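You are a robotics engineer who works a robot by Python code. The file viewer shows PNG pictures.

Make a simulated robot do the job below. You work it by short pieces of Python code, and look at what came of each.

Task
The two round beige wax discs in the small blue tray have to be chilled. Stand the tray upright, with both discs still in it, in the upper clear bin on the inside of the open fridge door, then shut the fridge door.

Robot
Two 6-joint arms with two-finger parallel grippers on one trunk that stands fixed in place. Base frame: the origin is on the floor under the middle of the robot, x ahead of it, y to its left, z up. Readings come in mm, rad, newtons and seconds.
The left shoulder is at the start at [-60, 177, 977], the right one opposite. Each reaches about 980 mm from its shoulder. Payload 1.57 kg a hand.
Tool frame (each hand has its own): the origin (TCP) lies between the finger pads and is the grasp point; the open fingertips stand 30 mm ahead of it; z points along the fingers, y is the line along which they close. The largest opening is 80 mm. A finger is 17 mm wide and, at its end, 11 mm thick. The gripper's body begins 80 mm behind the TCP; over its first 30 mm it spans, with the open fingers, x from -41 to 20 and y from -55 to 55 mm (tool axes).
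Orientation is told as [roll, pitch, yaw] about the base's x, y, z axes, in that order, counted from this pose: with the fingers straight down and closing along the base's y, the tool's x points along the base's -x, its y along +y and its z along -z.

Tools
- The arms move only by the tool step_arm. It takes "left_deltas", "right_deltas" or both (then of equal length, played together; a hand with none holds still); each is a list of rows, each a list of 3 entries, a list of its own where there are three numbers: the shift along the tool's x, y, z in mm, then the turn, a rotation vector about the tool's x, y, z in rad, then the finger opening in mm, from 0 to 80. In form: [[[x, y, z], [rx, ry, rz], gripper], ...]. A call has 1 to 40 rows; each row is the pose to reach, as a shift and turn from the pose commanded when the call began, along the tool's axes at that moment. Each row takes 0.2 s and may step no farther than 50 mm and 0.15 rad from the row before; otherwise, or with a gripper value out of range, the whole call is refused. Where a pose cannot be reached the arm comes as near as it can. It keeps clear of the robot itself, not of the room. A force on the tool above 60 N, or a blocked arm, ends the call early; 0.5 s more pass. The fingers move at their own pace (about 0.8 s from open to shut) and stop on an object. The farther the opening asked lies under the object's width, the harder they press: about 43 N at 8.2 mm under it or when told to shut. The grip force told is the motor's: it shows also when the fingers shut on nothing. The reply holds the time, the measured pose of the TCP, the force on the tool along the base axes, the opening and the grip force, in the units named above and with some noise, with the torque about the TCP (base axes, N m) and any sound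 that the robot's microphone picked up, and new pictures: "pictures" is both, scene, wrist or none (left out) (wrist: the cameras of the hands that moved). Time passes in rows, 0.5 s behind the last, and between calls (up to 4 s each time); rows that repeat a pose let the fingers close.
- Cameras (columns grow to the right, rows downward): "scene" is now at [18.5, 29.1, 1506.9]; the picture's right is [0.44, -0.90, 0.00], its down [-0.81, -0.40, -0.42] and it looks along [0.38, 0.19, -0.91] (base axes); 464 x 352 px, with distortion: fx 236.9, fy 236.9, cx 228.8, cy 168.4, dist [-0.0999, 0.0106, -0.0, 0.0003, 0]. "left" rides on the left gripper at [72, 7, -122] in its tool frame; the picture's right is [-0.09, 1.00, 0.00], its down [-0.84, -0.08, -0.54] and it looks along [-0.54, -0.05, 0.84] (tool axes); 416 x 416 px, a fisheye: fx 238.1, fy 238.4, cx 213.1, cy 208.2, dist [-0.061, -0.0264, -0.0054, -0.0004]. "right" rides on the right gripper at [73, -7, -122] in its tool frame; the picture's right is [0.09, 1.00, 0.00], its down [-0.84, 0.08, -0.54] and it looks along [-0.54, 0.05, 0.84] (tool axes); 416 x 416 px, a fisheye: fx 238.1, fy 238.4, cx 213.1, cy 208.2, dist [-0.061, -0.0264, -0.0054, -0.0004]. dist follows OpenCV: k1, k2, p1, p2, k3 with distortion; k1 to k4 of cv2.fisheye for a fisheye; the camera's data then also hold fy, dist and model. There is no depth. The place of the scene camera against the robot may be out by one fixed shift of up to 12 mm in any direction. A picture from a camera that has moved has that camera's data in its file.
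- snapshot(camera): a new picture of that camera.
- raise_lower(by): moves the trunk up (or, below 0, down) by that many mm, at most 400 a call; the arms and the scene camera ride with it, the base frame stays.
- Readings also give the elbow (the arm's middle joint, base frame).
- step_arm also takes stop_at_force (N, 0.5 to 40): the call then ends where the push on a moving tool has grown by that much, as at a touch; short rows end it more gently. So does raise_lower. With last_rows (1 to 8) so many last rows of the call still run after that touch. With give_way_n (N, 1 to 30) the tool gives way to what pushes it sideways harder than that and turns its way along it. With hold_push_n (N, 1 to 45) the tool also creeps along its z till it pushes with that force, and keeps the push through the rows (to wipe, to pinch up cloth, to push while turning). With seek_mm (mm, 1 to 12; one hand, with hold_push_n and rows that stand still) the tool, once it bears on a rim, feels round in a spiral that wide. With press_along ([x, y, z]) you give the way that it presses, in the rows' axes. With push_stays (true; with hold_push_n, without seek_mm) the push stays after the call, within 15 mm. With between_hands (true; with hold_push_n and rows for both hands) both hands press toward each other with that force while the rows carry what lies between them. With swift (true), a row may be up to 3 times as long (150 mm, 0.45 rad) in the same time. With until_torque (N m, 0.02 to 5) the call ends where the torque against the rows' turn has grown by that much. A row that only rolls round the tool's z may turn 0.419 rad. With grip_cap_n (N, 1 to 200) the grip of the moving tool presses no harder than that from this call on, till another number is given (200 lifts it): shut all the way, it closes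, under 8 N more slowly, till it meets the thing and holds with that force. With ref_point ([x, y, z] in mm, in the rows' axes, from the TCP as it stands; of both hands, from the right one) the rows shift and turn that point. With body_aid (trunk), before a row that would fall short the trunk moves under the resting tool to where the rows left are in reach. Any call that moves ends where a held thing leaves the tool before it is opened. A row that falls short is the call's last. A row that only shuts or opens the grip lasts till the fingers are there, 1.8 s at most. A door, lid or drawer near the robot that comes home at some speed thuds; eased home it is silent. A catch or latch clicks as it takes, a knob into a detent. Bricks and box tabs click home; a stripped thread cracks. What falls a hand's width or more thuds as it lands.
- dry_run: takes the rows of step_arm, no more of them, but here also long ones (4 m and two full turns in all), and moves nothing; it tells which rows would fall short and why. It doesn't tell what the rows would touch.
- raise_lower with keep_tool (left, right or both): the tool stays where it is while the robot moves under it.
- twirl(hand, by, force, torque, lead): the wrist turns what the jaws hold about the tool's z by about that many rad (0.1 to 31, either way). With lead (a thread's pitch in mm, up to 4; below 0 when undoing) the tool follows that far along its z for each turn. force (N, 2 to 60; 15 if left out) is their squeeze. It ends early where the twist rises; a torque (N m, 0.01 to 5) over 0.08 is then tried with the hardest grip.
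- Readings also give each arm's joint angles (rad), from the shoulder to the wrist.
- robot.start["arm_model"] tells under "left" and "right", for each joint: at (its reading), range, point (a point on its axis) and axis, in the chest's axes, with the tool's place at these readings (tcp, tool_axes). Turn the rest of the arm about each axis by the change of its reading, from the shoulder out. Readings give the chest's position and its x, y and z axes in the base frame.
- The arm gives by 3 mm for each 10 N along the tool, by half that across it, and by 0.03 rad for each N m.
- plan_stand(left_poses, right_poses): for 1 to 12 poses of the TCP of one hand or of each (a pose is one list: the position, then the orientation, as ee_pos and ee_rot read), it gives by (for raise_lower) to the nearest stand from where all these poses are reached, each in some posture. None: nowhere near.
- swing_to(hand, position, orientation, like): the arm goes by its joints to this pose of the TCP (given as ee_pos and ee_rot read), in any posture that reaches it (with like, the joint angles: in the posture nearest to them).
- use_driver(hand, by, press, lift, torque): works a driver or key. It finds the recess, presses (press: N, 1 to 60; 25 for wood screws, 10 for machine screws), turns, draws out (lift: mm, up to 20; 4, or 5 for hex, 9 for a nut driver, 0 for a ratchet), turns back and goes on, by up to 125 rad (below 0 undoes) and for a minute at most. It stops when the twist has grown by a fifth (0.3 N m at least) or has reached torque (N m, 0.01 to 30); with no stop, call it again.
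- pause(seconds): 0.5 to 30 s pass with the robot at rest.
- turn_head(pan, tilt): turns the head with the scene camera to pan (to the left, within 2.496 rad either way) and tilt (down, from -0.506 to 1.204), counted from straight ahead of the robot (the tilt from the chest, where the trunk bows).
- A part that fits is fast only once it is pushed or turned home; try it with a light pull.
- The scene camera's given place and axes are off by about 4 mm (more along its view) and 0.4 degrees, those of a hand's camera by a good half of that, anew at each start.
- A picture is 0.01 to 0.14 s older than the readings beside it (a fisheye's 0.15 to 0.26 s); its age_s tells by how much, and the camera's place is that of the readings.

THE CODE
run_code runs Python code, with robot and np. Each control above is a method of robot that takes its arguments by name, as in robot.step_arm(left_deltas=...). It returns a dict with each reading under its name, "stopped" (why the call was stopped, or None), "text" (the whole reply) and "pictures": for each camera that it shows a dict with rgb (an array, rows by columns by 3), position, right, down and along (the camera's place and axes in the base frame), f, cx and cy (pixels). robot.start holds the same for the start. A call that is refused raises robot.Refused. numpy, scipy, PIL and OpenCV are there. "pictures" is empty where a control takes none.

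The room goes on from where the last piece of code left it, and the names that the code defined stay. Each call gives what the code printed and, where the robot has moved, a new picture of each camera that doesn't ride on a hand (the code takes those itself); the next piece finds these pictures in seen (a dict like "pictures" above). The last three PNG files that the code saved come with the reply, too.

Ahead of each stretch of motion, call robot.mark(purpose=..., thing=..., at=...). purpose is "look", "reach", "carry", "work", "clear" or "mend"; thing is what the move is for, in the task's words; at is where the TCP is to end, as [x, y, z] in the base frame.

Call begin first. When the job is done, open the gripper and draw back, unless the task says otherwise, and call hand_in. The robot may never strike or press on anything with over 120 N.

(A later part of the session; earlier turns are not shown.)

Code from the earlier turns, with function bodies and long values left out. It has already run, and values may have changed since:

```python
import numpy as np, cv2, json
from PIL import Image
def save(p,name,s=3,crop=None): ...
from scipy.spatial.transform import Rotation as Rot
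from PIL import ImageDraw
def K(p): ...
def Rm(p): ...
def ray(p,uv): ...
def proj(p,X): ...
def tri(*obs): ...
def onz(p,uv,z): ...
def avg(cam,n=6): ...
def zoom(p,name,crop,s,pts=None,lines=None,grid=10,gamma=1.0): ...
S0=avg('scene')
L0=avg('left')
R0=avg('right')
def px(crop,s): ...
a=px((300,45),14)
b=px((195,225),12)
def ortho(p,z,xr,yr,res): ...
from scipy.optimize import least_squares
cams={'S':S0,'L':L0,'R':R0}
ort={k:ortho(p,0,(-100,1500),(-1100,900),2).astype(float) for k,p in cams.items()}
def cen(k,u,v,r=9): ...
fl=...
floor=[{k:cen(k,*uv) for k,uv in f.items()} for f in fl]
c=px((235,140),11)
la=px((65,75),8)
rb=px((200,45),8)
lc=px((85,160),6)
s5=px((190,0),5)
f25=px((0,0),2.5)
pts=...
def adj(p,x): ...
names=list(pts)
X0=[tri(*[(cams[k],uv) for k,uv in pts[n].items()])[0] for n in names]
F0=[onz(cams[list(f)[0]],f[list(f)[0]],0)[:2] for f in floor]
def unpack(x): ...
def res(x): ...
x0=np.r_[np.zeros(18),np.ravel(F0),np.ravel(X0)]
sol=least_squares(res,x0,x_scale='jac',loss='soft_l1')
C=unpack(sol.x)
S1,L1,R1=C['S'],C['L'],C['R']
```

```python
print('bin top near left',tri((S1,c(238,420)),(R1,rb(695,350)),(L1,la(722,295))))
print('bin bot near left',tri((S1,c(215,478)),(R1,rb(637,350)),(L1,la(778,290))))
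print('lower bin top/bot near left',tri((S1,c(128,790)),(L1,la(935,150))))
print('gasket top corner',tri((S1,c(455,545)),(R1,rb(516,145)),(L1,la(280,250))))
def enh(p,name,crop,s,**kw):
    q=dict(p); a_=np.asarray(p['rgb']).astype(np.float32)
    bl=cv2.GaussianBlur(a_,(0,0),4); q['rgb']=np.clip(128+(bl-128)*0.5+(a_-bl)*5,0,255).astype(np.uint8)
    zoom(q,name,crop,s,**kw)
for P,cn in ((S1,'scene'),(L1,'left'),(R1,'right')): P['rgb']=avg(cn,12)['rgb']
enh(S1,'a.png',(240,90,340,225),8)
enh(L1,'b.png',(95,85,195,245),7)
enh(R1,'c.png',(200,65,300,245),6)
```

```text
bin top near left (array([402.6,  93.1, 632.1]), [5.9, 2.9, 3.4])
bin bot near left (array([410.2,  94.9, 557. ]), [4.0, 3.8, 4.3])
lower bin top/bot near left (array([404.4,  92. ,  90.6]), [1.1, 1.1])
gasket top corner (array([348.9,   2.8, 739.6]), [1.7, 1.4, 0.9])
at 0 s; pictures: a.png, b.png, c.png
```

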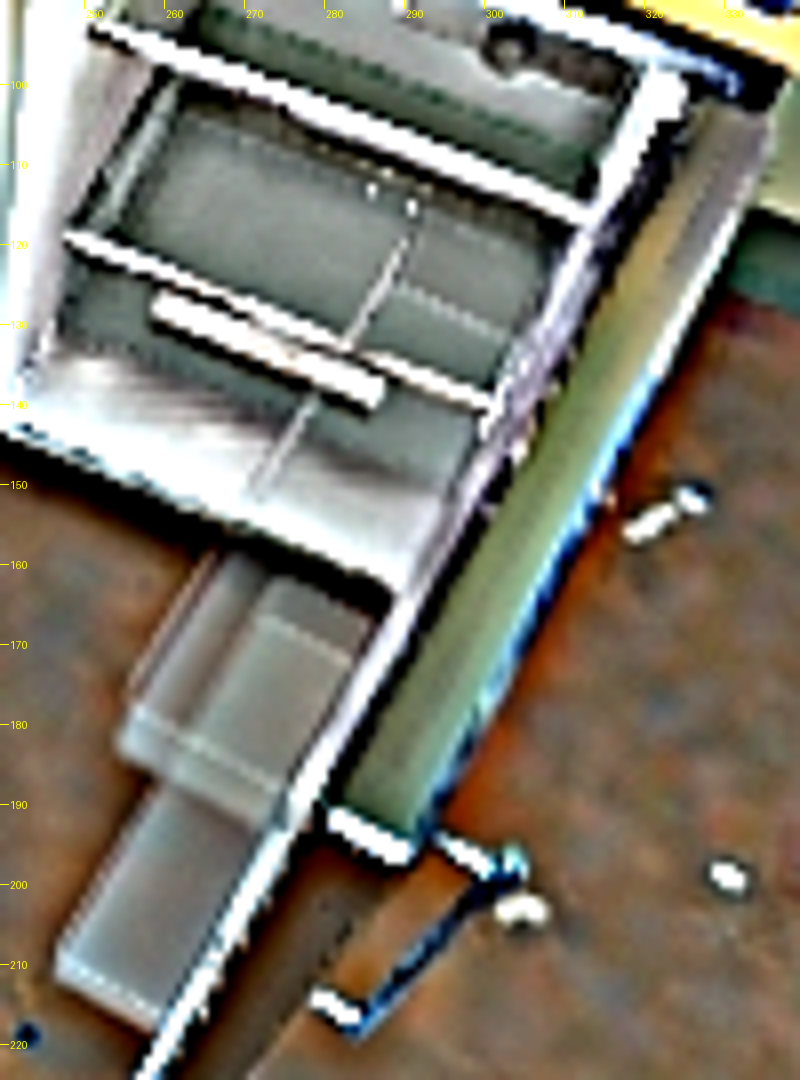

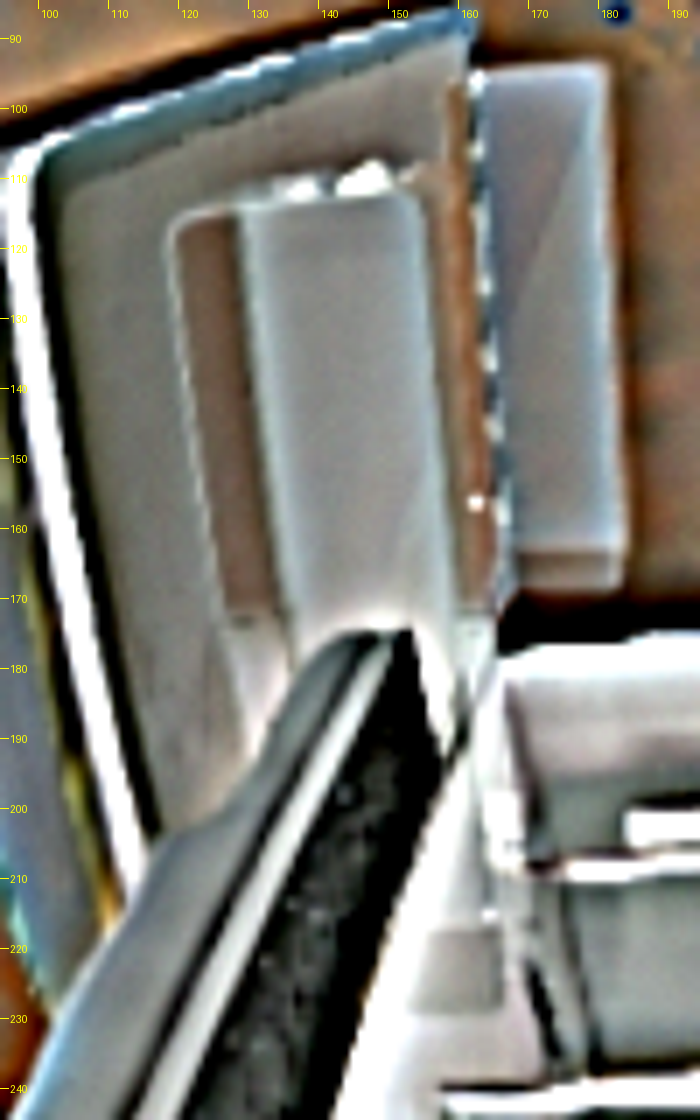

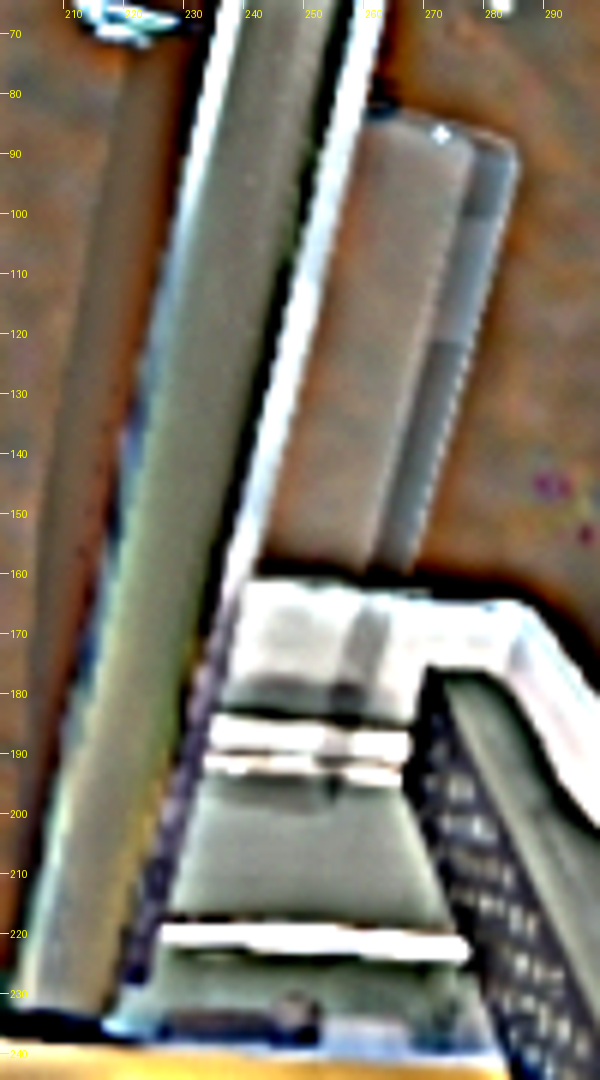

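```python
ea=px((240,90),8); eb=px((95,85),7); ec=px((200,65),6)
print('top near left',tri((S1,ea(130,705)),(R1,ec(520,142))))
print('bot near left',tri((S1,ea(116,746)),(R1,ec(478,140))))
T=tri((S1,ea(130,705)),(R1,ec(520,142)))[0];B=tri((S1,ea(116,746)),(R1,ec(478,140)))[0]
print(proj(L1,[T,B]))
print('far top left',tri((S1,ea(424,205)),(L1,eb(495,1012))))
print('far bot left',tri((S1,ea(385,283)),(L1,eb(503,927))))
for z in (500,520,540,560,580,600):
    print(z,'L top door side',onz(L1,eb(166,215),z),onz(L1,eb(224,610),z),'L bot door side',onz(L1,eb(238,205),z),onz(L1,eb(280,610),z),' L left a',onz(L1,eb(420,195),z),' L left b',onz(L1,eb(445,170),z), 'L left c',onz(L1,eb(468,170),z))
    print('    S top',onz(S1,ea(130,705),z),'S bot',onz(S1,ea(116,746),z),'R top',onz(R1,ec(520,142),z),'R bot',onz(R1,ec(478,140),z))
print('door top edges R', [onz(R1,rb(*q),752) for q in [(312,68),(476,98),(90,1100),(245,1100)]], onz(R1,b(85,100),752),onz(R1,b(268,118),752))
print('gasket R', [onz(R1,rb(*q),742) for q in [(516,150),(340,920)]])
print('door top L',[onz(L1,la(*q),752) for q in [(88,272),(195,900),(205,245),(300,1000),(275,280),(405,1020)]])
```

```text
top near left (array([400.2,  89.9, 642.5]), [2.2, 2.2])
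bot near left (array([404.8,  91.4, 572.2]), [1.2, 1.2])
[[151.02609682 111.66923205]
 [158.17439379 108.84987005]]
far top left (array([754.1,  61.1, 643.4]), [2.0, 2.0])
far bot left (array([731.3,  63.5, 602.1]), [3.5, 3.5])
500 L top door side [407.9 -60.3 500. ] [607.5 -75.1 500. ] L bot door side [411.  -24.2 500. ] [611.6 -45.5 500. ]  L left a [422.8  60.6 500. ]  L left b [413.4  73.3 500. ] L left c [415.1  83.5 500. ]
    S top [460.1  98.6 500. ] S bot [433.2  95.5 500. ] R top [402.1 136.9 500. ] R bot [406.2 113.  500. ]
520 L top door side [405.6 -51.6 520. ] [599.6 -65.9 520. ] L bot door side [408.6 -16.5 520. ] [603.6 -37.2 520. ]  L left a [420.1  65.9 520. ]  L left b [410.9  78.3 520. ] L left c [412.6  88.1 520. ]
    S top [451.5  97.1 520. ] S bot [425.2  94.1 520. ] R top [402.  130.5 520. ] R bot [406.  107.3 520. ]
540 L top door side [403.3 -42.9 540. ] [591.7 -56.8 540. ] L bot door side [406.2  -8.8 540. ] [595.5 -28.9 540. ]  L left a [417.4  71.2 540. ]  L left b [408.5  83.2 540. ] L left c [410.1  92.8 540. ]
    S top [442.9  95.6 540. ] S bot [417.1  92.7 540. ] R top [401.8 124.2 540. ] R bot [405.8 101.6 540. ]
560 L top door side [401.  -34.2 560. ] [583.7 -47.6 560. ] L bot door side [403.8  -1.1 560. ] [587.5 -20.6 560. ]  L left a [414.7  76.5 560. ]  L left b [406.   88.2 560. ] L left c [407.6  97.4 560. ]
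    S top [434.3  94.1 560. ] S bot [409.1  91.3 560. ] R top [401.7 117.9 560. ] R bot [405.5  96.  560. ]
580 L top door side [398.7 -25.4 580. ] [575.8 -38.5 580. ] L bot door side [401.5   6.6 580. ] [579.4 -12.3 580. ]  L left a [412.   81.8 580. ]  L left b [403.6  93.1 580. ] L left c [405.2 102.1 580. ]
    S top [425.7  92.7 580. ] S bot [401.   89.8 580. ] R top [401.6 111.6 580. ] R bot [405.3  90.3 580. ]
600 L top door side [396.5 -16.7 600. ] [567.8 -29.3 600. ] L bot door side [399.1  14.3 600. ] [571.3  -4.  600. ]  L left a [409.3  87.1 600. ]  L left b [401.2  98.  600. ] L left c [402.7 106.7 600. ]
    S top [417.1  91.2 600. ] S bot [392.9  88.4 600. ] R top [401.5 105.3 600. ] R bot [405.1  84.6 600. ]
door top edges R [array([337.4, -54.3, 752. ]), array([338.7, -10.6, 752. ]), array([647.9, -84.1, 752. ]), array([643.6, -38.2, 752. ])] [803.1 -95.8 752. ] [804.6 -53.9 752. ]
gasket R [array([351.4,   3.7, 742. ]), array([587.2, -16.3, 742. ])]
door top L [array([335.4, -54.1, 752. ]), array([531.7, -72.7, 752. ]), array([339.6, -13.2, 752. ]), array([570. , -46.4, 752. ]), array([355.5,   6.8, 752. ]), array([580.7, -11.7, 752. ])]
at 0 s; pictures: none, as the robot has not moved
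```

```python
R_0=np.diag([-1.,1,-1])
def rpy2R(r): return Rot.from_euler('xyz',r).as_matrix()@R_0
def R2rpy(R): return Rot.from_matrix(R@R_0.T).as_euler('xyz')
def Rz(a): return Rot.from_euler('z',a,degrees=True).as_matrix()
def Ry(a): return Rot.from_euler('y',a,degrees=True).as_matrix()
def Rx(a): return Rot.from_euler('x',a,degrees=True).as_matrix()
def pose(p,R): return [float(v) for v in p]+[float(v) for v in R2rpy(R)]
def ps(hand,*poses):
    try:
        r=robot.plan_stand(**{hand+'_poses':[pose(*q) for q in poses]}); return r.get('by',r['text'])
    except Exception as e: return repr(e)
r=robot.plan_stand(left_poses=[pose([737,5,915],Rz(-97.5)@R_0)]);print(r)
for hand in ('left','right'):
  for lean in (-30,0,20,40,60):
    for pitch in (0,10,20):
        R=Rz(-7.5)@Ry(-pitch)@Rx(-lean)@Rz(-90)@R_0
        print(hand,'short wall lean',lean,'pitch',pitch,ps(hand,(np.array([737,5,887])-30*R[:,2],R)))
  for pitch in (0,20,30,45,60):
    R=Rz(-7.5)@Ry(-pitch)@R_0
    print(hand,'long wall pitch',pitch,ps(hand,(np.array([790,12,887])-30*R[:,2],R)),ps(hand,(np.array([780,-65,887])-30*R[:,2],R)))
```

```text
{'stopped': None, 'text': 'by: None', 'by': None, 'pictures': {}}
left short wall lean -30 pitch 0 None
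left short wall lean -30 pitch 10 None
left short wall lean -30 pitch 20 None
left short wall lean 0 pitch 0 None
left short wall lean 0 pitch 10 None
left short wall lean 0 pitch 20 None
left short wall lean 20 pitch 0 None
left short wall lean 20 pitch 10 None
left short wall lean 20 pitch 20 None
left short wall lean 40 pitch 0 None
left short wall lean 40 pitch 10 None
left short wall lean 40 pitch 20 None
left short wall lean 60 pitch 0 None
left short wall lean 60 pitch 10 None
left short wall lean 60 pitch 20 None
left long wall pitch 0 None None
left long wall pitch 20 None None
left long wall pitch 30 None None
left long wall pitch 45 0.0 0.0
left long wall pitch 60 0.0 0.0
right short wall lean -30 pitch 0 None
right short wall lean -30 pitch 10 None
right short wall lean -30 pitch 20 0.0
right short wall lean 0 pitch 0 None
right short wall lean 0 pitch 10 None
right short wall lean 0 pitch 20 None
right short wall lean 20 pitch 0 None
right short wall lean 20 pitch 10 None
right short wall lean 20 pitch 20 None
right short wall lean 40 pitch 0 None
right short wall lean 40 pitch 10 None
right short wall lean 40 pitch 20 None
right short wall lean 60 pitch 0 None
right short wall lean 60 pitch 10 None
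right short wall lean 60 pitch 20 None
right long wall pitch 0 None None
right long wall pitch 20 None None
right long wall pitch 30 None None
right long wall pitch 45 0.0 0.0
right long wall pitch 60 0.0 0.0
at 0 s; pictures: scene
```

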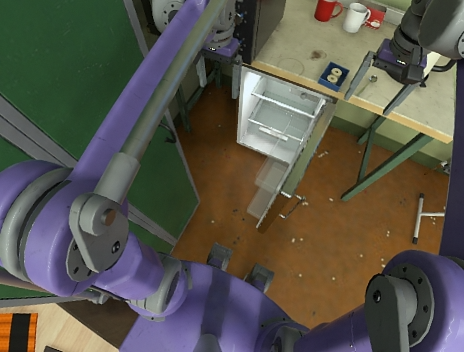

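```python
th=np.radians(-5.1); eu=np.array([np.cos(th),np.sin(th),0]); en=np.array([-np.sin(th),np.cos(th),0]); O=np.array([338.,-54.3,0])
def D(u,n,z): return O+u*eu+n*en+np.array([0,0,z])
def toD(X): X=np.array(X,float); return np.array([(X-O)@eu,(X-O)@en,X[2]]).round(1)
def rect(p,z,ur,nr,res):
    us=np.arange(ur[1],ur[0],-res*2); ns=np.arange(nr[0],nr[1],res)
    N,U=np.meshgrid(ns,us); P=O+U.reshape(-1,1)*eu+N.reshape(-1,1)*en+[0,0,z]
    uv=proj(p,P).astype(np.float32)
    im=cv2.remap(np.asarray(p['rgb']).astype(np.uint8),uv[:,0].reshape(N.shape),uv[:,1].reshape(N.shape),cv2.INTER_CUBIC)
    im=Image.fromarray(im); d=ImageDraw.Draw(im)
    for n in range(int(nr[0]//10*10+10),int(nr[1]),10):
        x=(n-nr[0])/res; d.line([x,0,x,10],fill='yellow'); d.text((x-6,10),str(n),fill='yellow')
    for u in range(int(ur[0]//50*50+50),int(ur[1]),50):
        y=(ur[1]-u)/res/2; d.line([0,y,10,y],fill='yellow'); d.text((12,y-5),str(u),fill='yellow')
    return im
for nme,p in (('a',S1),('b',L1),('c',R1)):
    print(toD(p['position'])); rect(p,620,(0,480),(-40,220),0.25).save(nme+'.png')
```

```text
[-317.1   50.5 1509.6]
[ -37.6  299.8 1205.7]
[  63.5  -43.2 1260.6]
at 0 s; pictures: a.png, b.png, c.png
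```

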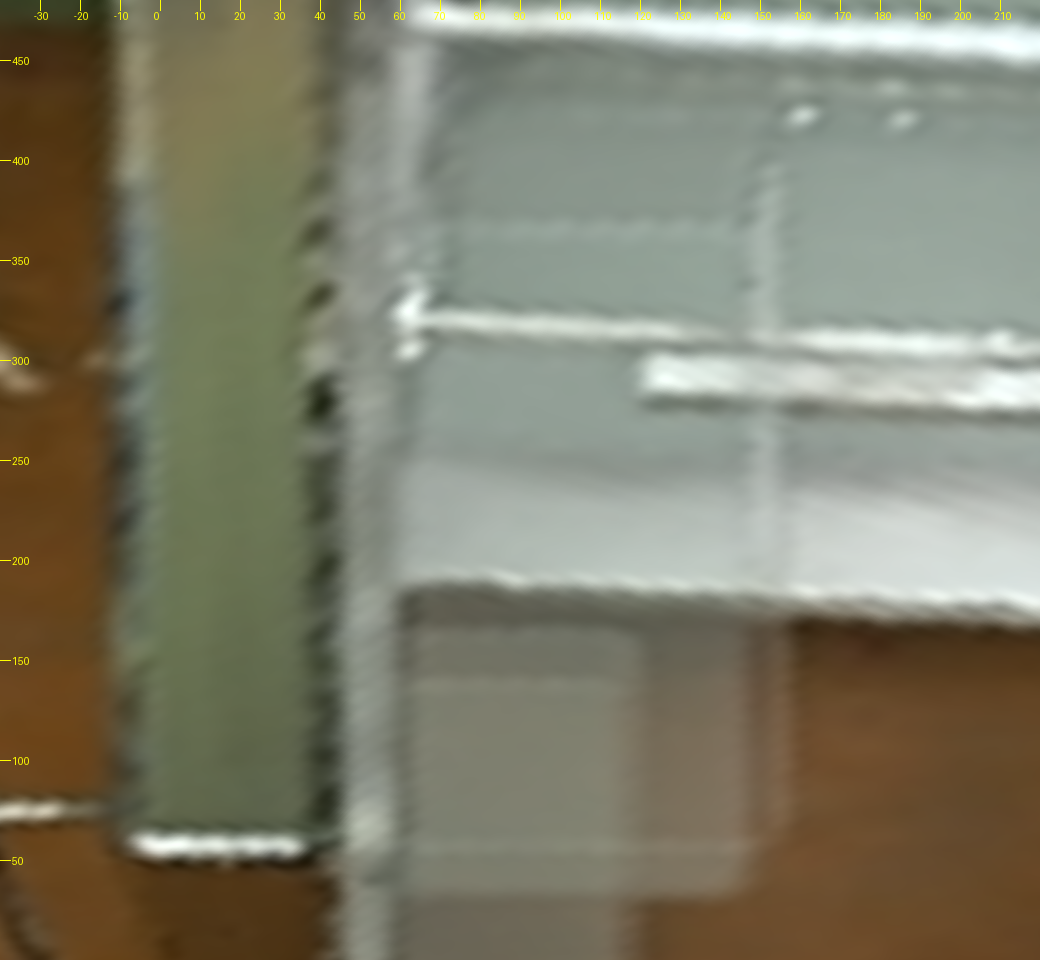

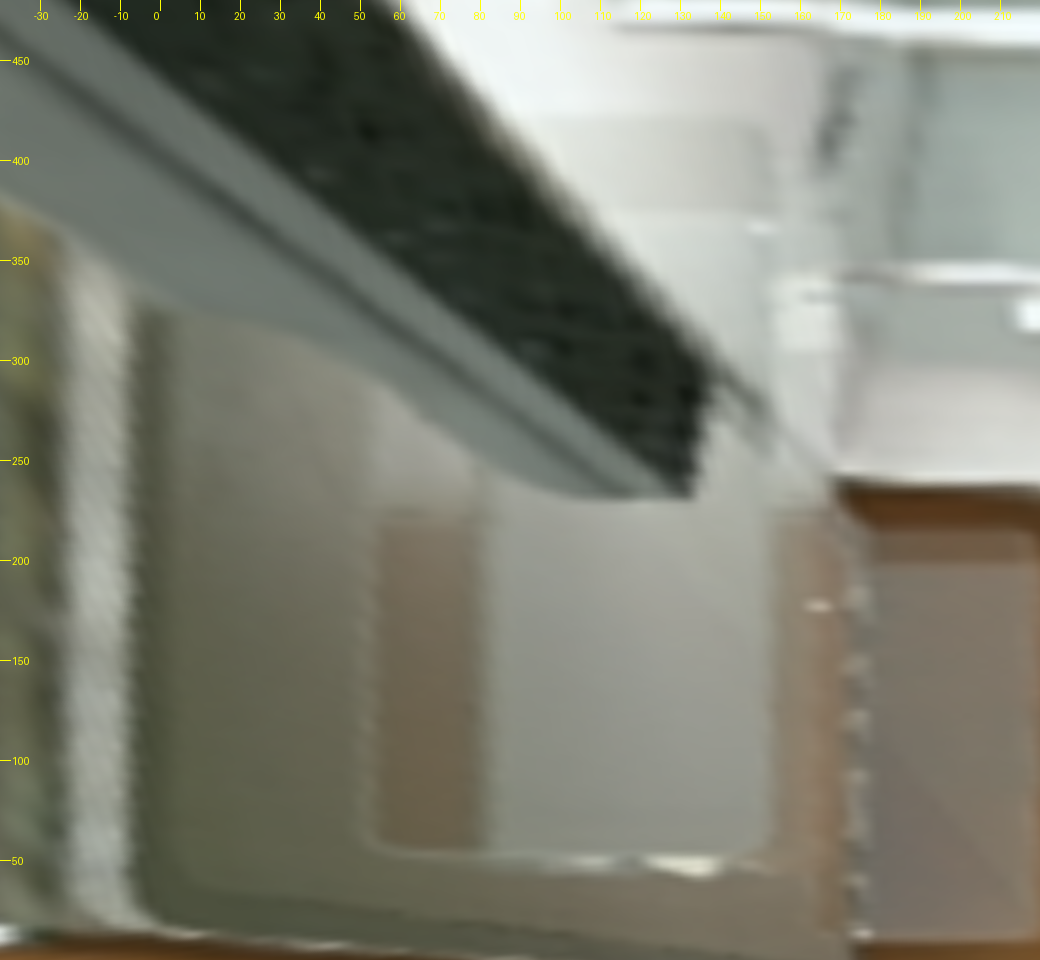

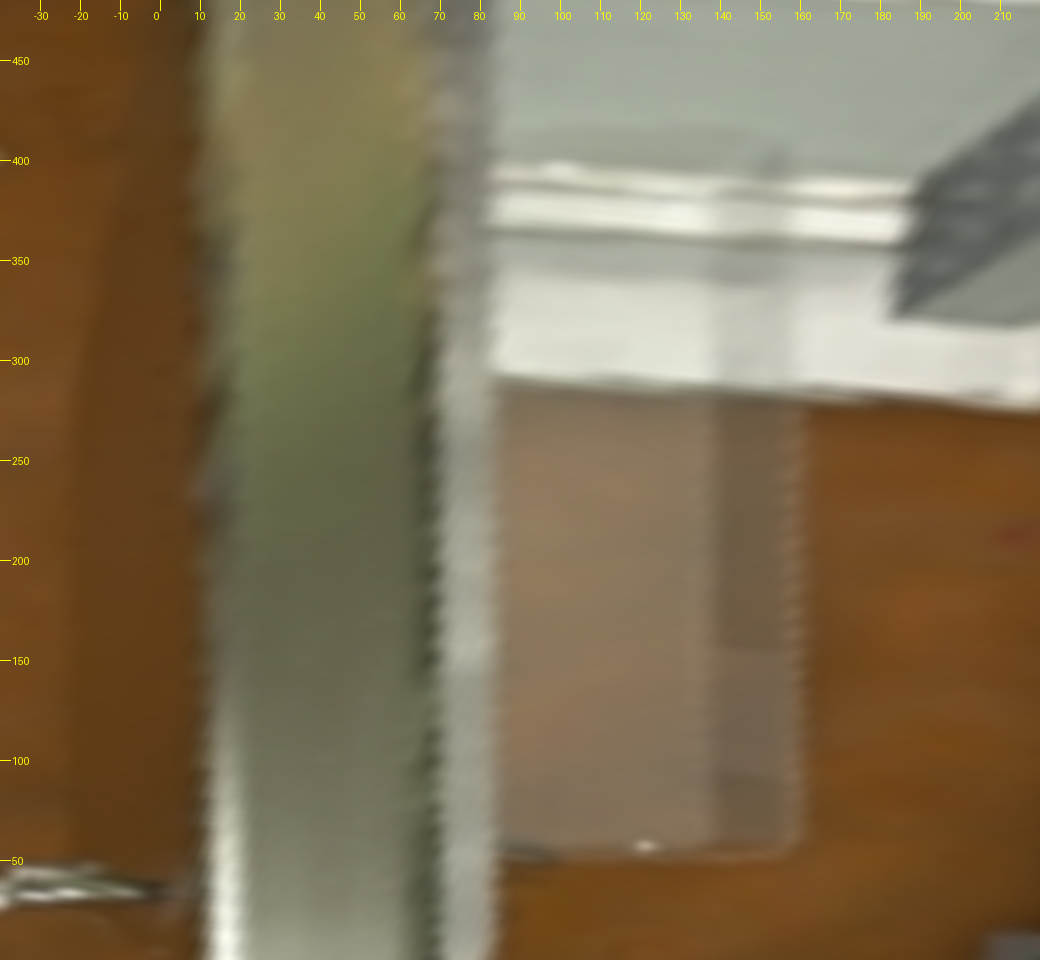

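```python
for lean in (-30,-40,-50,-60):
    for yaw in (-7.5,-12,-17,-22):
        out=[]
        for pitch in (0,4,8,12):
            R=Rz(yaw)@Ry(-pitch)@Rx(-lean)@Rz(90)@R_0
            out.append(ps('right',(np.array([737,7,892])-30*R[:,2],R)))
        print(lean,yaw,out)
for x in (640,660,680,700,720):
    R=Rz(-97.5)@R_0
    print(x,ps('left',([x,5,920],R)),ps('right',([x,-45,920],R)))
for pitch in (30,34,38,42):
    R=Rz(-7.5)@Ry(-pitch)@R_0
    print(pitch,ps('left',(np.array([790,12,892])-30*R[:,2],R)),ps('right',(np.array([780,-65,892])-30*R[:,2],R)))
R=Rz(-95)@R_0
for u in (100,150,200,250,300): print(u,D(u,128,600),ps('left',(D(u,128,600),R)))
```

```text
-30 -7.5 [None, None, None, None]
-30 -12 [None, None, None, None]
-30 -17 [None, None, None, None]
-30 -22 [None, None, None, None]
-40 -7.5 [None, None, None, None]
-40 -12 [None, None, None, None]
-40 -17 [None, None, None, 0.0]
-40 -22 [None, None, 0.0, 0.0]
-50 -7.5 [None, None, None, None]
-50 -12 [None, None, None, None]
-50 -17 [None, None, None, 0.0]
-50 -22 [None, 0.0, 0.0, 0.0]
-60 -7.5 [None, None, None, None]
-60 -12 [None, None, None, None]
-60 -17 [None, None, 0.0, 0.0]
-60 -22 [0.0, 0.0, 0.0, 0.0]
640 None None
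660 None None
680 None None
700 None None
720 None None
30 None None
34 None None
38 0.0 0.0
42 0.0 0.0
100 [448.98257654  64.30382669 600.        ] 0.0
150 [498.78462981  59.85911184 600.        ] 0.0
200 [548.58668308  55.414397   600.        ] 0.0
250 [598.38873635  50.96968216 600.        ] 0.0
300 [648.19078962  46.52496731 600.        ] None
at 0 s; pictures: scene
```

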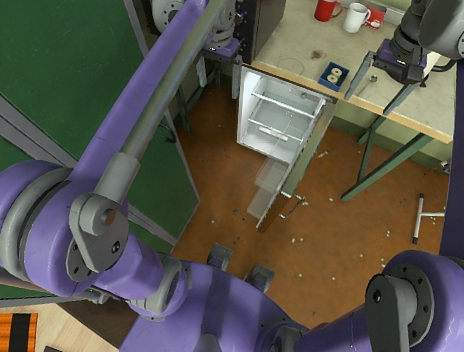

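```python
from scipy.spatial.transform import Slerp
from scipy.interpolate import PchipInterpolator
st=robot.start
cmd={h:[np.array(st[h+'_ee_pos'],float),rpy2R(st[h+'_ee_rot']),80.0] for h in ('left','right')}
last=st
def path(h,wps,n=None,v=35,w=0.11):
    P=[cmd[h][0]]+[np.array(q[0],float) for q in wps]; Rs=[cmd[h][1]]+[q[1] for q in wps]; G=[cmd[h][2]]+[q[2] for q in wps]
    seg=[max(np.linalg.norm(P[i+1]-P[i])/v,Rot.from_matrix(Rs[i].T@Rs[i+1]).magnitude()/w,0.3) for i in range(len(wps))]
    s=np.r_[0,np.cumsum(seg)]
    if n is None: n=int(min(40,max(2,np.ceil(s[-1]*1.5))))
    t=np.arange(1,n+1)/n; ss=np.clip(s[-1]*(3*t**2-2*t**3),0,s[-1])
    pp=PchipInterpolator(s,np.array(P))(ss); rr=Slerp(s,Rot.from_matrix(np.array(Rs)))(ss).as_matrix(); gg=np.interp(ss,s,G)
    return list(zip(pp,rr,gg))
def rows(h,pl):
    p0,R0_,_=cmd[h]
    return [[[float(x) for x in R0_.T@(p-p0)],[float(x) for x in Rot.from_matrix(R0_.T@R).as_rotvec()],float(g)] for p,R,g in pl]
def show(r,hs=('left','right')):
    print('stopped:',r['stopped'],'clock',r.get('clock'),'chest',r.get('chest position'),{k:v for k,v in r.items() if 'sound' in k or 'heard' in k})
    for h in hs: print(h,*[f"{k}={r[h+'_'+k]}" for k in ('ee_pos','ee_rot','wrist_force','wrist_torque','gripper_width','finger_force','joint angles','elbow')],'| cmd',cmd[h][0].round(1),R2rpy(cmd[h][1]).round(3))
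def dry(**pls):
    r=robot.dry_run(**{h+'_deltas':rows(h,pl) for h,pl in pls.items()}); print(r['text']); return r
def run(left=None,right=None,**kw):
    global last
    pls={h:pl for h,pl in (('left',left),('right',right)) if pl is not None}
    r=robot.step_arm(**{h+'_deltas':rows(h,pl) for h,pl in pls.items()},**kw)
    for h,pl in pls.items():
        if r['stopped'] is None: cmd[h]=[np.array(pl[-1][0]),pl[-1][1],float(pl[-1][2])]
        else: cmd[h]=[np.array(r[h+'_ee_pos'],float),rpy2R(r[h+'_ee_rot']),float(pl[-1][2])]
    last=r; show(r,pls); return r
Rg=Rz(-7.5)@Ry(-45)@R_0
tc=np.array([786,-26,882.])
tip=tc+Rz(-7.5)@np.array([6-45,-38,11.5+60])
pl=path('right',[(tip-30*Rg[:,2],Rg,14)])
print(len(pl)); r=dry(right=pl)
```

```text
13
every row is in reach
at 0 s; pictures: scene
```

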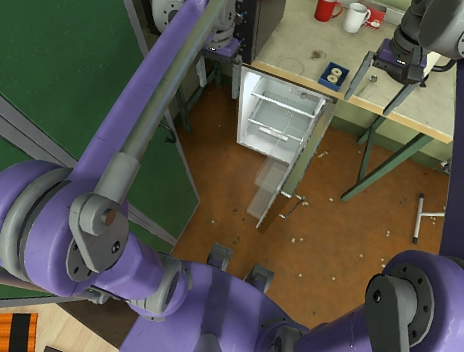

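```python
robot.mark(purpose='reach',thing='small blue tray',at=[float(x) for x in pl[-1][0]])
r=run(right=pl); print(r['text'])
def fix(p,h):
    # apply the fitted mount error, carried in the camera's own axes
    p0,p1={'left':(L0,L1),'right':(R0,R1),'scene':(S0,S1)}[h]
    A0,A1,A=Rm(p0).T,Rm(p1).T,Rm(p).T
    An=A@np.linalg.inv(A0)@A1; q=dict(p)
    q['position']=np.array(p['position'])+A@np.linalg.inv(A0)@(p1['position']-p0['position'])
    q['right'],q['down'],q['along']=An.T
    return q
R2r=avg('right');R2=fix(R2r,'right');S2=fix(avg('scene'),'scene')
zoom(R2,'a.png',(0,0,416,416),2.5,grid=50);zoom(R2,'b.png',(170,80,330,220),7)
```

```text
stopped: None clock 3.0 chest [-88.8, 0.7, 980.5] {}
right ee_pos=[719.1, -57.1, 974.3] ee_rot=[-0.002, -0.788, -0.134] wrist_force=[-1.0, -1.4, 1.1] wrist_torque=[0.02, 0.0, 0.05] gripper_width=14.7 finger_force=0.0 joint angles=[-0.234, 0.611, 0.0, 1.677, -0.442, 0.71, 0.581] elbow=[172.8, -133.0, 1224.7] | cmd [721.3 -55.8 974.7] [ 0.    -0.785 -0.131]
clock: 3.0
left_ee_pos: [399.7, 242.8, 1086.3]
left_ee_rot: [0.0, 0.001, -0.001]
left_wrist_force: [0.2, 0.2, 0.3]
left_wrist_torque: [-0.01, -0.02, 0.01]
left_gripper_width: 79.8
left_finger_force: 0.1
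left_joint angles: [0.161, -0.012, 0.0, 1.405, 0.024, 1.419, -0.162]
left_elbow: [-10.9, 175.6, 1313.2]
right_ee_pos: [719.1, -57.1, 974.3]
right_ee_rot: [-0.002, -0.788, -0.134]
right_wrist_force: [-1.0, -1.4, 1.1]
right_wrist_torque: [0.02, 0.0, 0.05]
right_gripper_width: 14.7
right_finger_force: 0.0
right_joint angles: [-0.234, 0.611, 0.0, 1.677, -0.442, 0.71, 0.581]
right_elbow: [172.8, -133.0, 1224.7]
right joints allow a turn about the tool's z of: [2.443, -3.491]
trunk travel left (down, up): [-261.0, 67.0]
chest position: [-88.8, 0.7, 980.5]
chest axes: [[0.9882, 0.0, -0.1534], [0.0, 1.0, -0.0001], [0.1534, 0.0001, 0.9882]]
head pan, tilt: [0.457, 1.138]
at 3 s; pictures: scene, a.png, b.png
```

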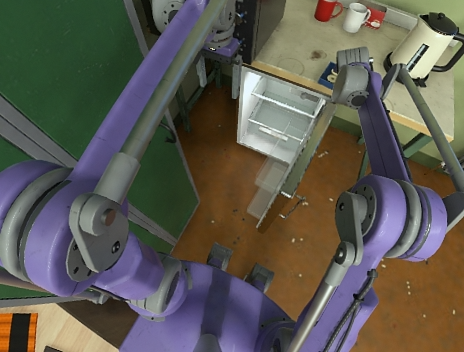

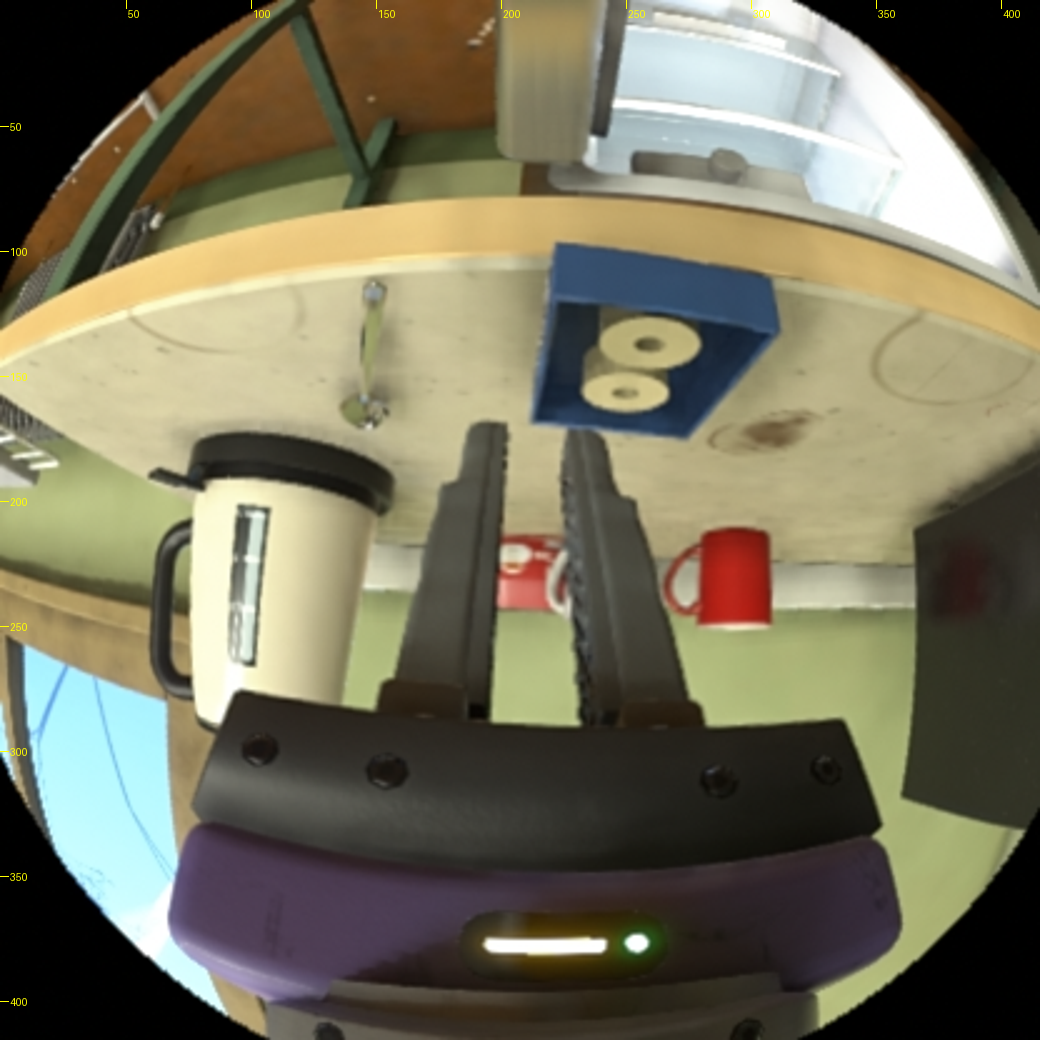

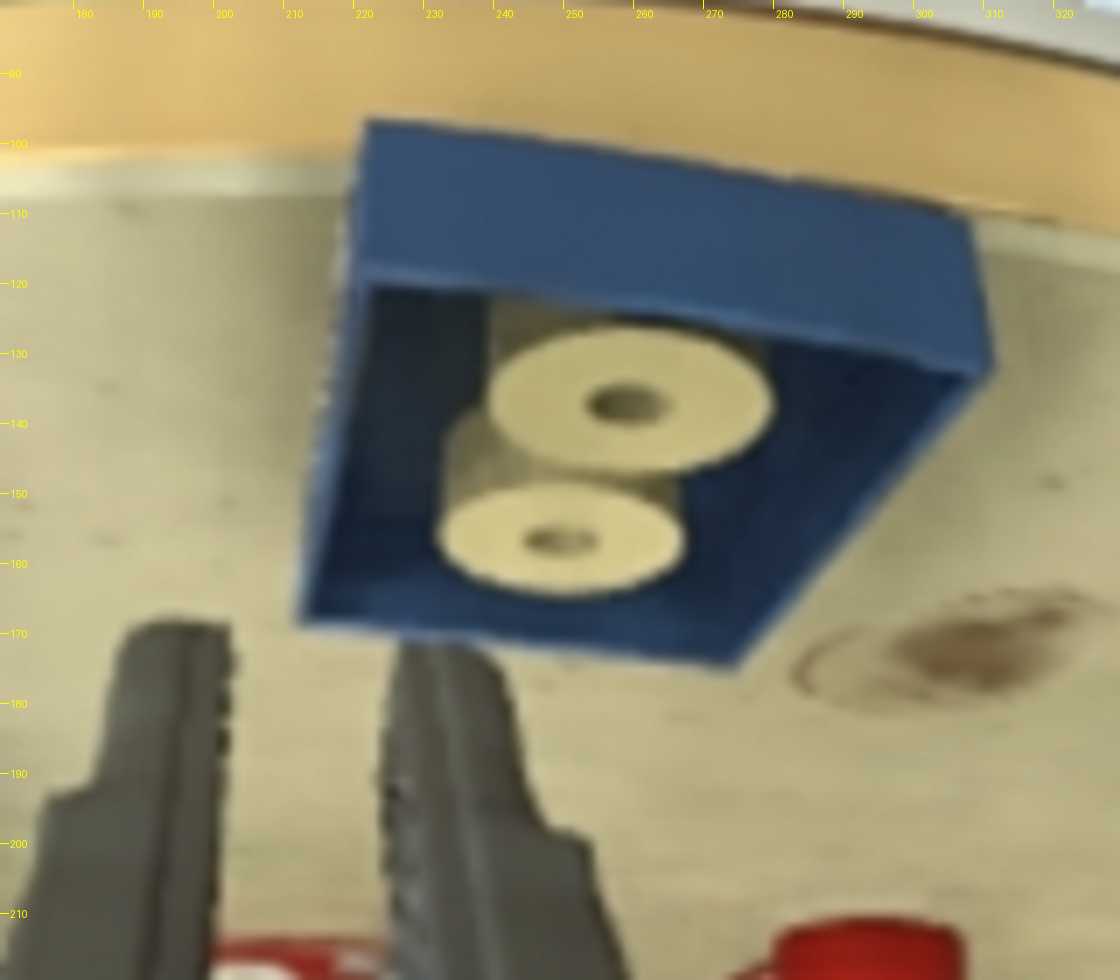

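```python
g=px((170,80),7)
# corner key: (sx,sy,top)
obs2={(-1,-1,0):g(363,117),(-1,1,0):g(972,216),(-1,-1,1):g(349,264),(-1,1,1):g(1001,367),(1,-1,1):g(294,630),(1,1,1):g(740,674)}
obs1={(1,1,1):b(560,772),(1,-1,1):b(166,728),(-1,-1,1):b(285,350),(-1,1,1):b(742,410),(-1,1,0):b(720,318),(-1,-1,0):b(300,255)}
obsS={(1,1,1):a(428,224),(1,-1,1):a(704,352),(-1,1,1):a(272,462),(-1,1,0):a(247,523),(-1,-1,0):a(524,662)}
def corner(x,k): return np.array([x[0],x[1],x[2]])+Rz(x[3])@np.array([k[0]*x[4]/2,k[1]*x[5]/2,k[2]*x[6]])
for nm,(A_,B_) in {'fixed':(R1,R2),'raw':(R0,R2r)}.items():
    def rs(x):
        o=[]
        for p,ob,w in ((B_,obs2,1),(A_,obs1,1),(S1,obsS,0.7),(L1,{(-1,1,0):lc(284,768)},1)):
            for k,uv in ob.items(): o+=list((proj(p,corner(x,k))[0]-uv)*w)
        return o
    s_=least_squares(rs,[786,-26,882,-7.5,105,78,26]); print(nm,s_.x.round(1),np.abs(s_.fun).max().round(2),s_.cost)
    for u,v in ((b(473,477),g(628,403)),(b(408,633),g(560,540))):
        X,e=tri((A_,u),(B_,v)); print('  disc',X,e,(Rz(-s_.x[3])@(X-s_.x[:3])).round(1))
    if nm=='fixed': TR=s_.x
    else: TRraw=s_.x
print('diam',np.linalg.norm(onz(R2,g(489,398),901)-onz(R2,g(775,403),901)))
print('wall',onz(R2,g(349,264),908),onz(R2,g(370,286),908))
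# fingertips against the model
Rt=rpy2R(last['right_ee_rot']);pt=np.array(last['right_ee_pos'])
print(R2r['position'],pt+Rt@[73,-7,-122])
for P in (R2r,R2):
    for uv in (g(232,622),g(398,640),g(228,760),g(383,775)):
        o,d=ray(P,uv); o=Rt.T@(o-R2r['position'])+[73,-7,-122]; d=Rt.T@d; print((o+d*(8.5-o[0])/d[0]).round(1),end=' ')
    print()
print('hinge end outer',tri((R1,b(85,100)),(R2,f25(499,157))),'inner',tri((R1,b(268,118)),(R2,f25(586,165))))
```

```text
fixed [789.6 -24.  883.2  -7.2 108.4  76.9  22.6] 2.65 8.844937664864874
  disc [766.5 -21.8 900.7] [0.8, 0.8] [-23.2  -0.7  17.5]
  disc [813.1 -27.2 898.9] [0.8, 0.8] [23.7 -0.2 15.7]
raw [791.9 -24.8 884.   -7.1 108.9  76.8  22.8] 2.67 10.52552388858982
  disc [768.9 -22.6 901.6] [0.8, 0.8] [-23.1  -0.7  17.6]
  disc [815.3 -28.1 900.1] [0.8, 0.8] [23.7 -0.4 16.1]
diam 36.70776484614666
wall [727.2 -54.5 908. ] [731.4 -52.5 908. ]
[ 583.5  -42.9 1008.8] [ 581.44912694  -45.36068204 1008.59906064]
[ 8.5 -8.2 27.7] [ 8.5  8.1 26.7] [ 8.5 -7.4 -1. ] [ 8.5  5.5 -1.4] 
[ 8.5 -7.8 32. ] [ 8.5  9.  31. ] [ 8.5 -7.1  2.1] [8.5 6.1 1.7] 
hinge end outer (array([808.1, -95.3, 748.2]), [1.5, 1.5]) inner (array([824. , -49. , 734.2]), [5.0, 5.0])
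at 3 s; pictures: none, as the robot has not moved
```

```python
tc=np.array([790.3,-24.2,883.3]); ty=-7.2
Rg=Rz(ty)@Ry(-45)@R_0
tipg=tc+Rz(ty)@np.array([5,-38.5,11.5]); pg=tipg-30*Rg[:,2]
pl=path('right',[(pg+Rz(ty)@np.array([-14,0,26]),Rg,14),(pg,Rg,14)],n=8); dry(right=pl)
robot.mark(purpose='reach',thing='small blue tray',at=[float(x) for x in pg])
r=run(right=pl,stop_at_force=6)
R3=fix(avg('right',3),'right');zoom(R3,'a.png',(150,100,370,260),5)
```

```text
every row is in reach
stopped: None clock 6.6 chest [-88.9, 0.6, 980.5] {}
right ee_pos=[767.8, -59.5, 916.5] ee_rot=[0.0, -0.785, -0.126] wrist_force=[-0.4, 1.0, -0.1] wrist_torque=[0.01, -0.04, 0.01] gripper_width=14.7 finger_force=0.1 joint angles=[-0.206, 0.819, 0.0, 1.689, -0.403, 0.698, 0.532] elbow=[219.5, -126.1, 1170.5] | cmd [769.4 -60.4 916. ] [ 0.    -0.785 -0.126]
at 7 s; pictures: scene, a.png
```

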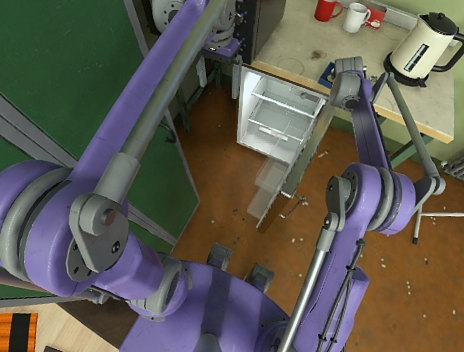

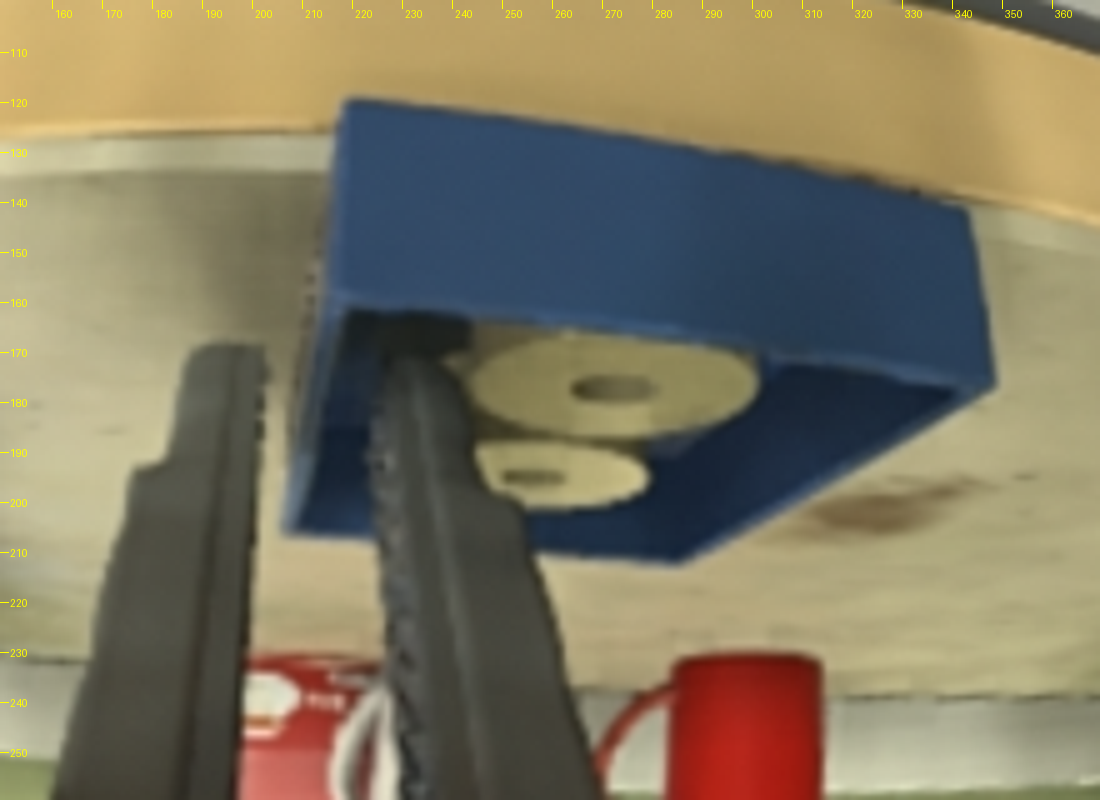

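```python
r=run(right=[(pg,Rg,0)])
R4=fix(avg('right',3),'right');zoom(R4,'a.png',(150,100,370,260),5)
Hc=np.array([510,20,890.]);Hy=20
RgH=Rz(Hy)@Ry(-45)@R_0; pgH=Hc+Rz(Hy-ty)@(pg-tc)
RlH=Rz(Hy-90)@R_0; plH=Hc+Rz(Hy)@np.array([53,24,36])
plr=path('right',[(pg+[-12,0,28],Rg,0),(pg+[-110,20,30],Rz(8)@Rg,0),(pgH,RgH,0)],n=18)
pll=path('left',[(plH+[0,0,55],RlH,14)],n=18)
r=dry(left=pll,right=plr)
```

```text
stopped: None clock 7.2 chest [-88.9, 0.6, 980.5] {}
right ee_pos=[767.8, -59.6, 916.6] ee_rot=[0.001, -0.787, -0.124] wrist_force=[-0.9, 0.0, 0.4] wrist_torque=[0.02, 0.02, -0.05] gripper_width=1.9 finger_force=43.5 joint angles=[-0.206, 0.819, 0.0, 1.689, -0.405, 0.698, 0.532] elbow=[219.5, -126.1, 1170.5] | cmd [769.4 -60.4 916. ] [ 0.    -0.785 -0.126]
every row is in reach
at 7 s; pictures: scene, a.png
```

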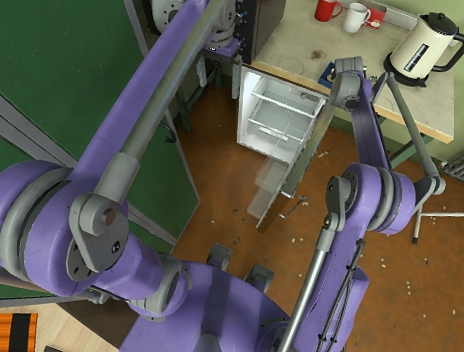

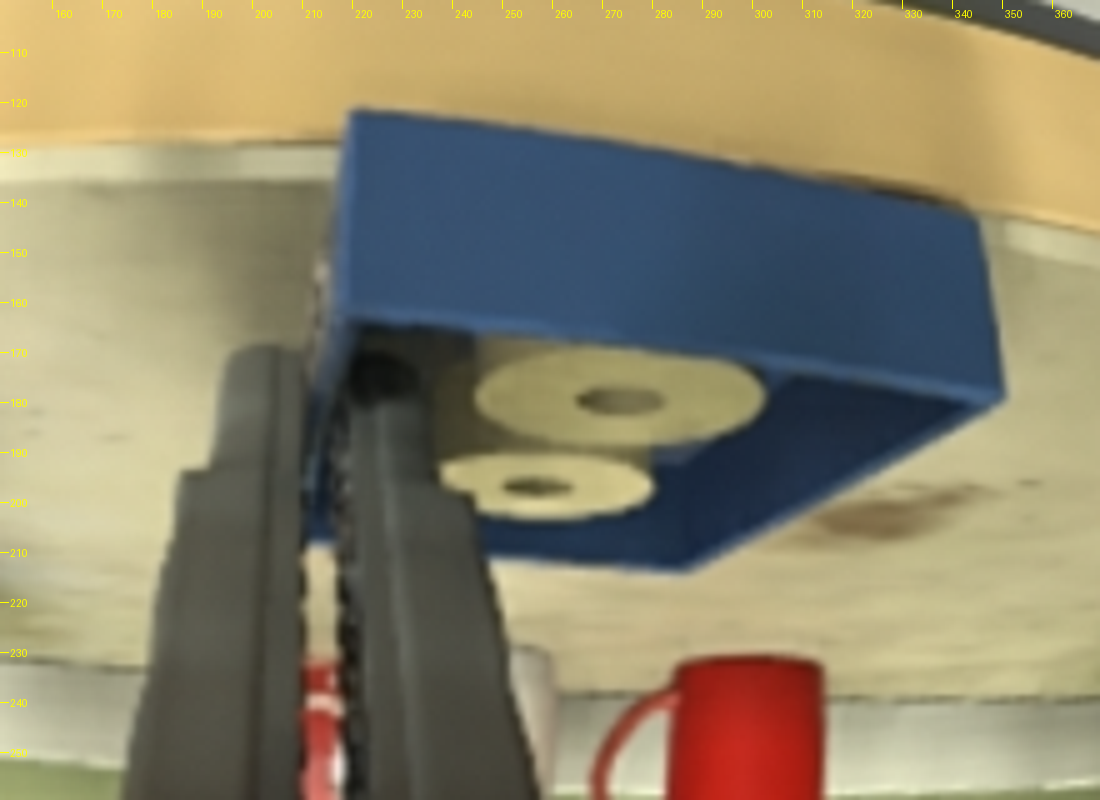

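```python
pll=path('left',[(plH+[-25,55,85],Rz(Hy-75)@R_0,20),(plH+[0,0,55],RlH,14)],n=18)
def seg(p,R,a0,a1): return np.array([p+R[:,2]*t for t in np.linspace(a0,a1,15)])
from scipy.spatial.distance import cdist
dm=[cdist(seg(l[0],l[1],-260,-80),seg(q[0],q[1],-260,-80)).min().round() for l,q in zip(pll,plr)];print(dm)
assert min(dm)>135
robot.mark(purpose='carry',thing='small blue tray',at=[float(x) for x in pgH])
r=run(left=pll,right=plr)
R5r=avg('right');L5r=avg('left');R5=fix(R5r,'right');L5=fix(L5r,'left')
zoom(L5,'a.png',(0,0,416,416),2.5,grid=50);zoom(R5,'b.png',(150,100,370,300),5)
```

```text
[np.float64(341.0), np.float64(333.0), np.float64(321.0), np.float64(308.0), np.float64(291.0), np.float64(270.0), np.float64(248.0), np.float64(229.0), np.float64(218.0), np.float64(207.0), np.float64(196.0), np.float64(186.0), np.float64(178.0), np.float64(170.0), np.float64(165.0), np.float64(163.0), np.float64(162.0), np.float64(162.0)]
stopped: None clock 11.2 chest [-88.9, 0.6, 980.5] {}
left ee_pos=[551.4, 60.3, 980.6] ee_rot=[-0.004, 0.002, -1.222] wrist_force=[-0.3, -0.1, 0.8] wrist_torque=[-0.02, -0.04, 0.01] gripper_width=16.2 finger_force=0.1 joint angles=[-0.201, 0.506, 0.0, 1.525, -0.031, 1.424, -1.018] elbow=[148.1, 143.3, 1247.8] | cmd [551.6  60.7 981. ] [ 0.     0.    -1.222]
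right ee_pos=[507.7, -22.0, 924.3] ee_rot=[0.0, -0.788, 0.35] wrist_force=[-0.5, -0.1, -0.1] wrist_torque=[-0.02, 0.02, -0.03] gripper_width=1.7 finger_force=43.5 joint angles=[-0.246, 0.138, 0.0, 2.152, 0.082, 0.641, -0.166] elbow=[37.1, -163.4, 1307.0] | cmd [507.9 -21.7 922.7] [ 0.    -0.785  0.349]
at 11 s; pictures: scene, a.png, b.png
```

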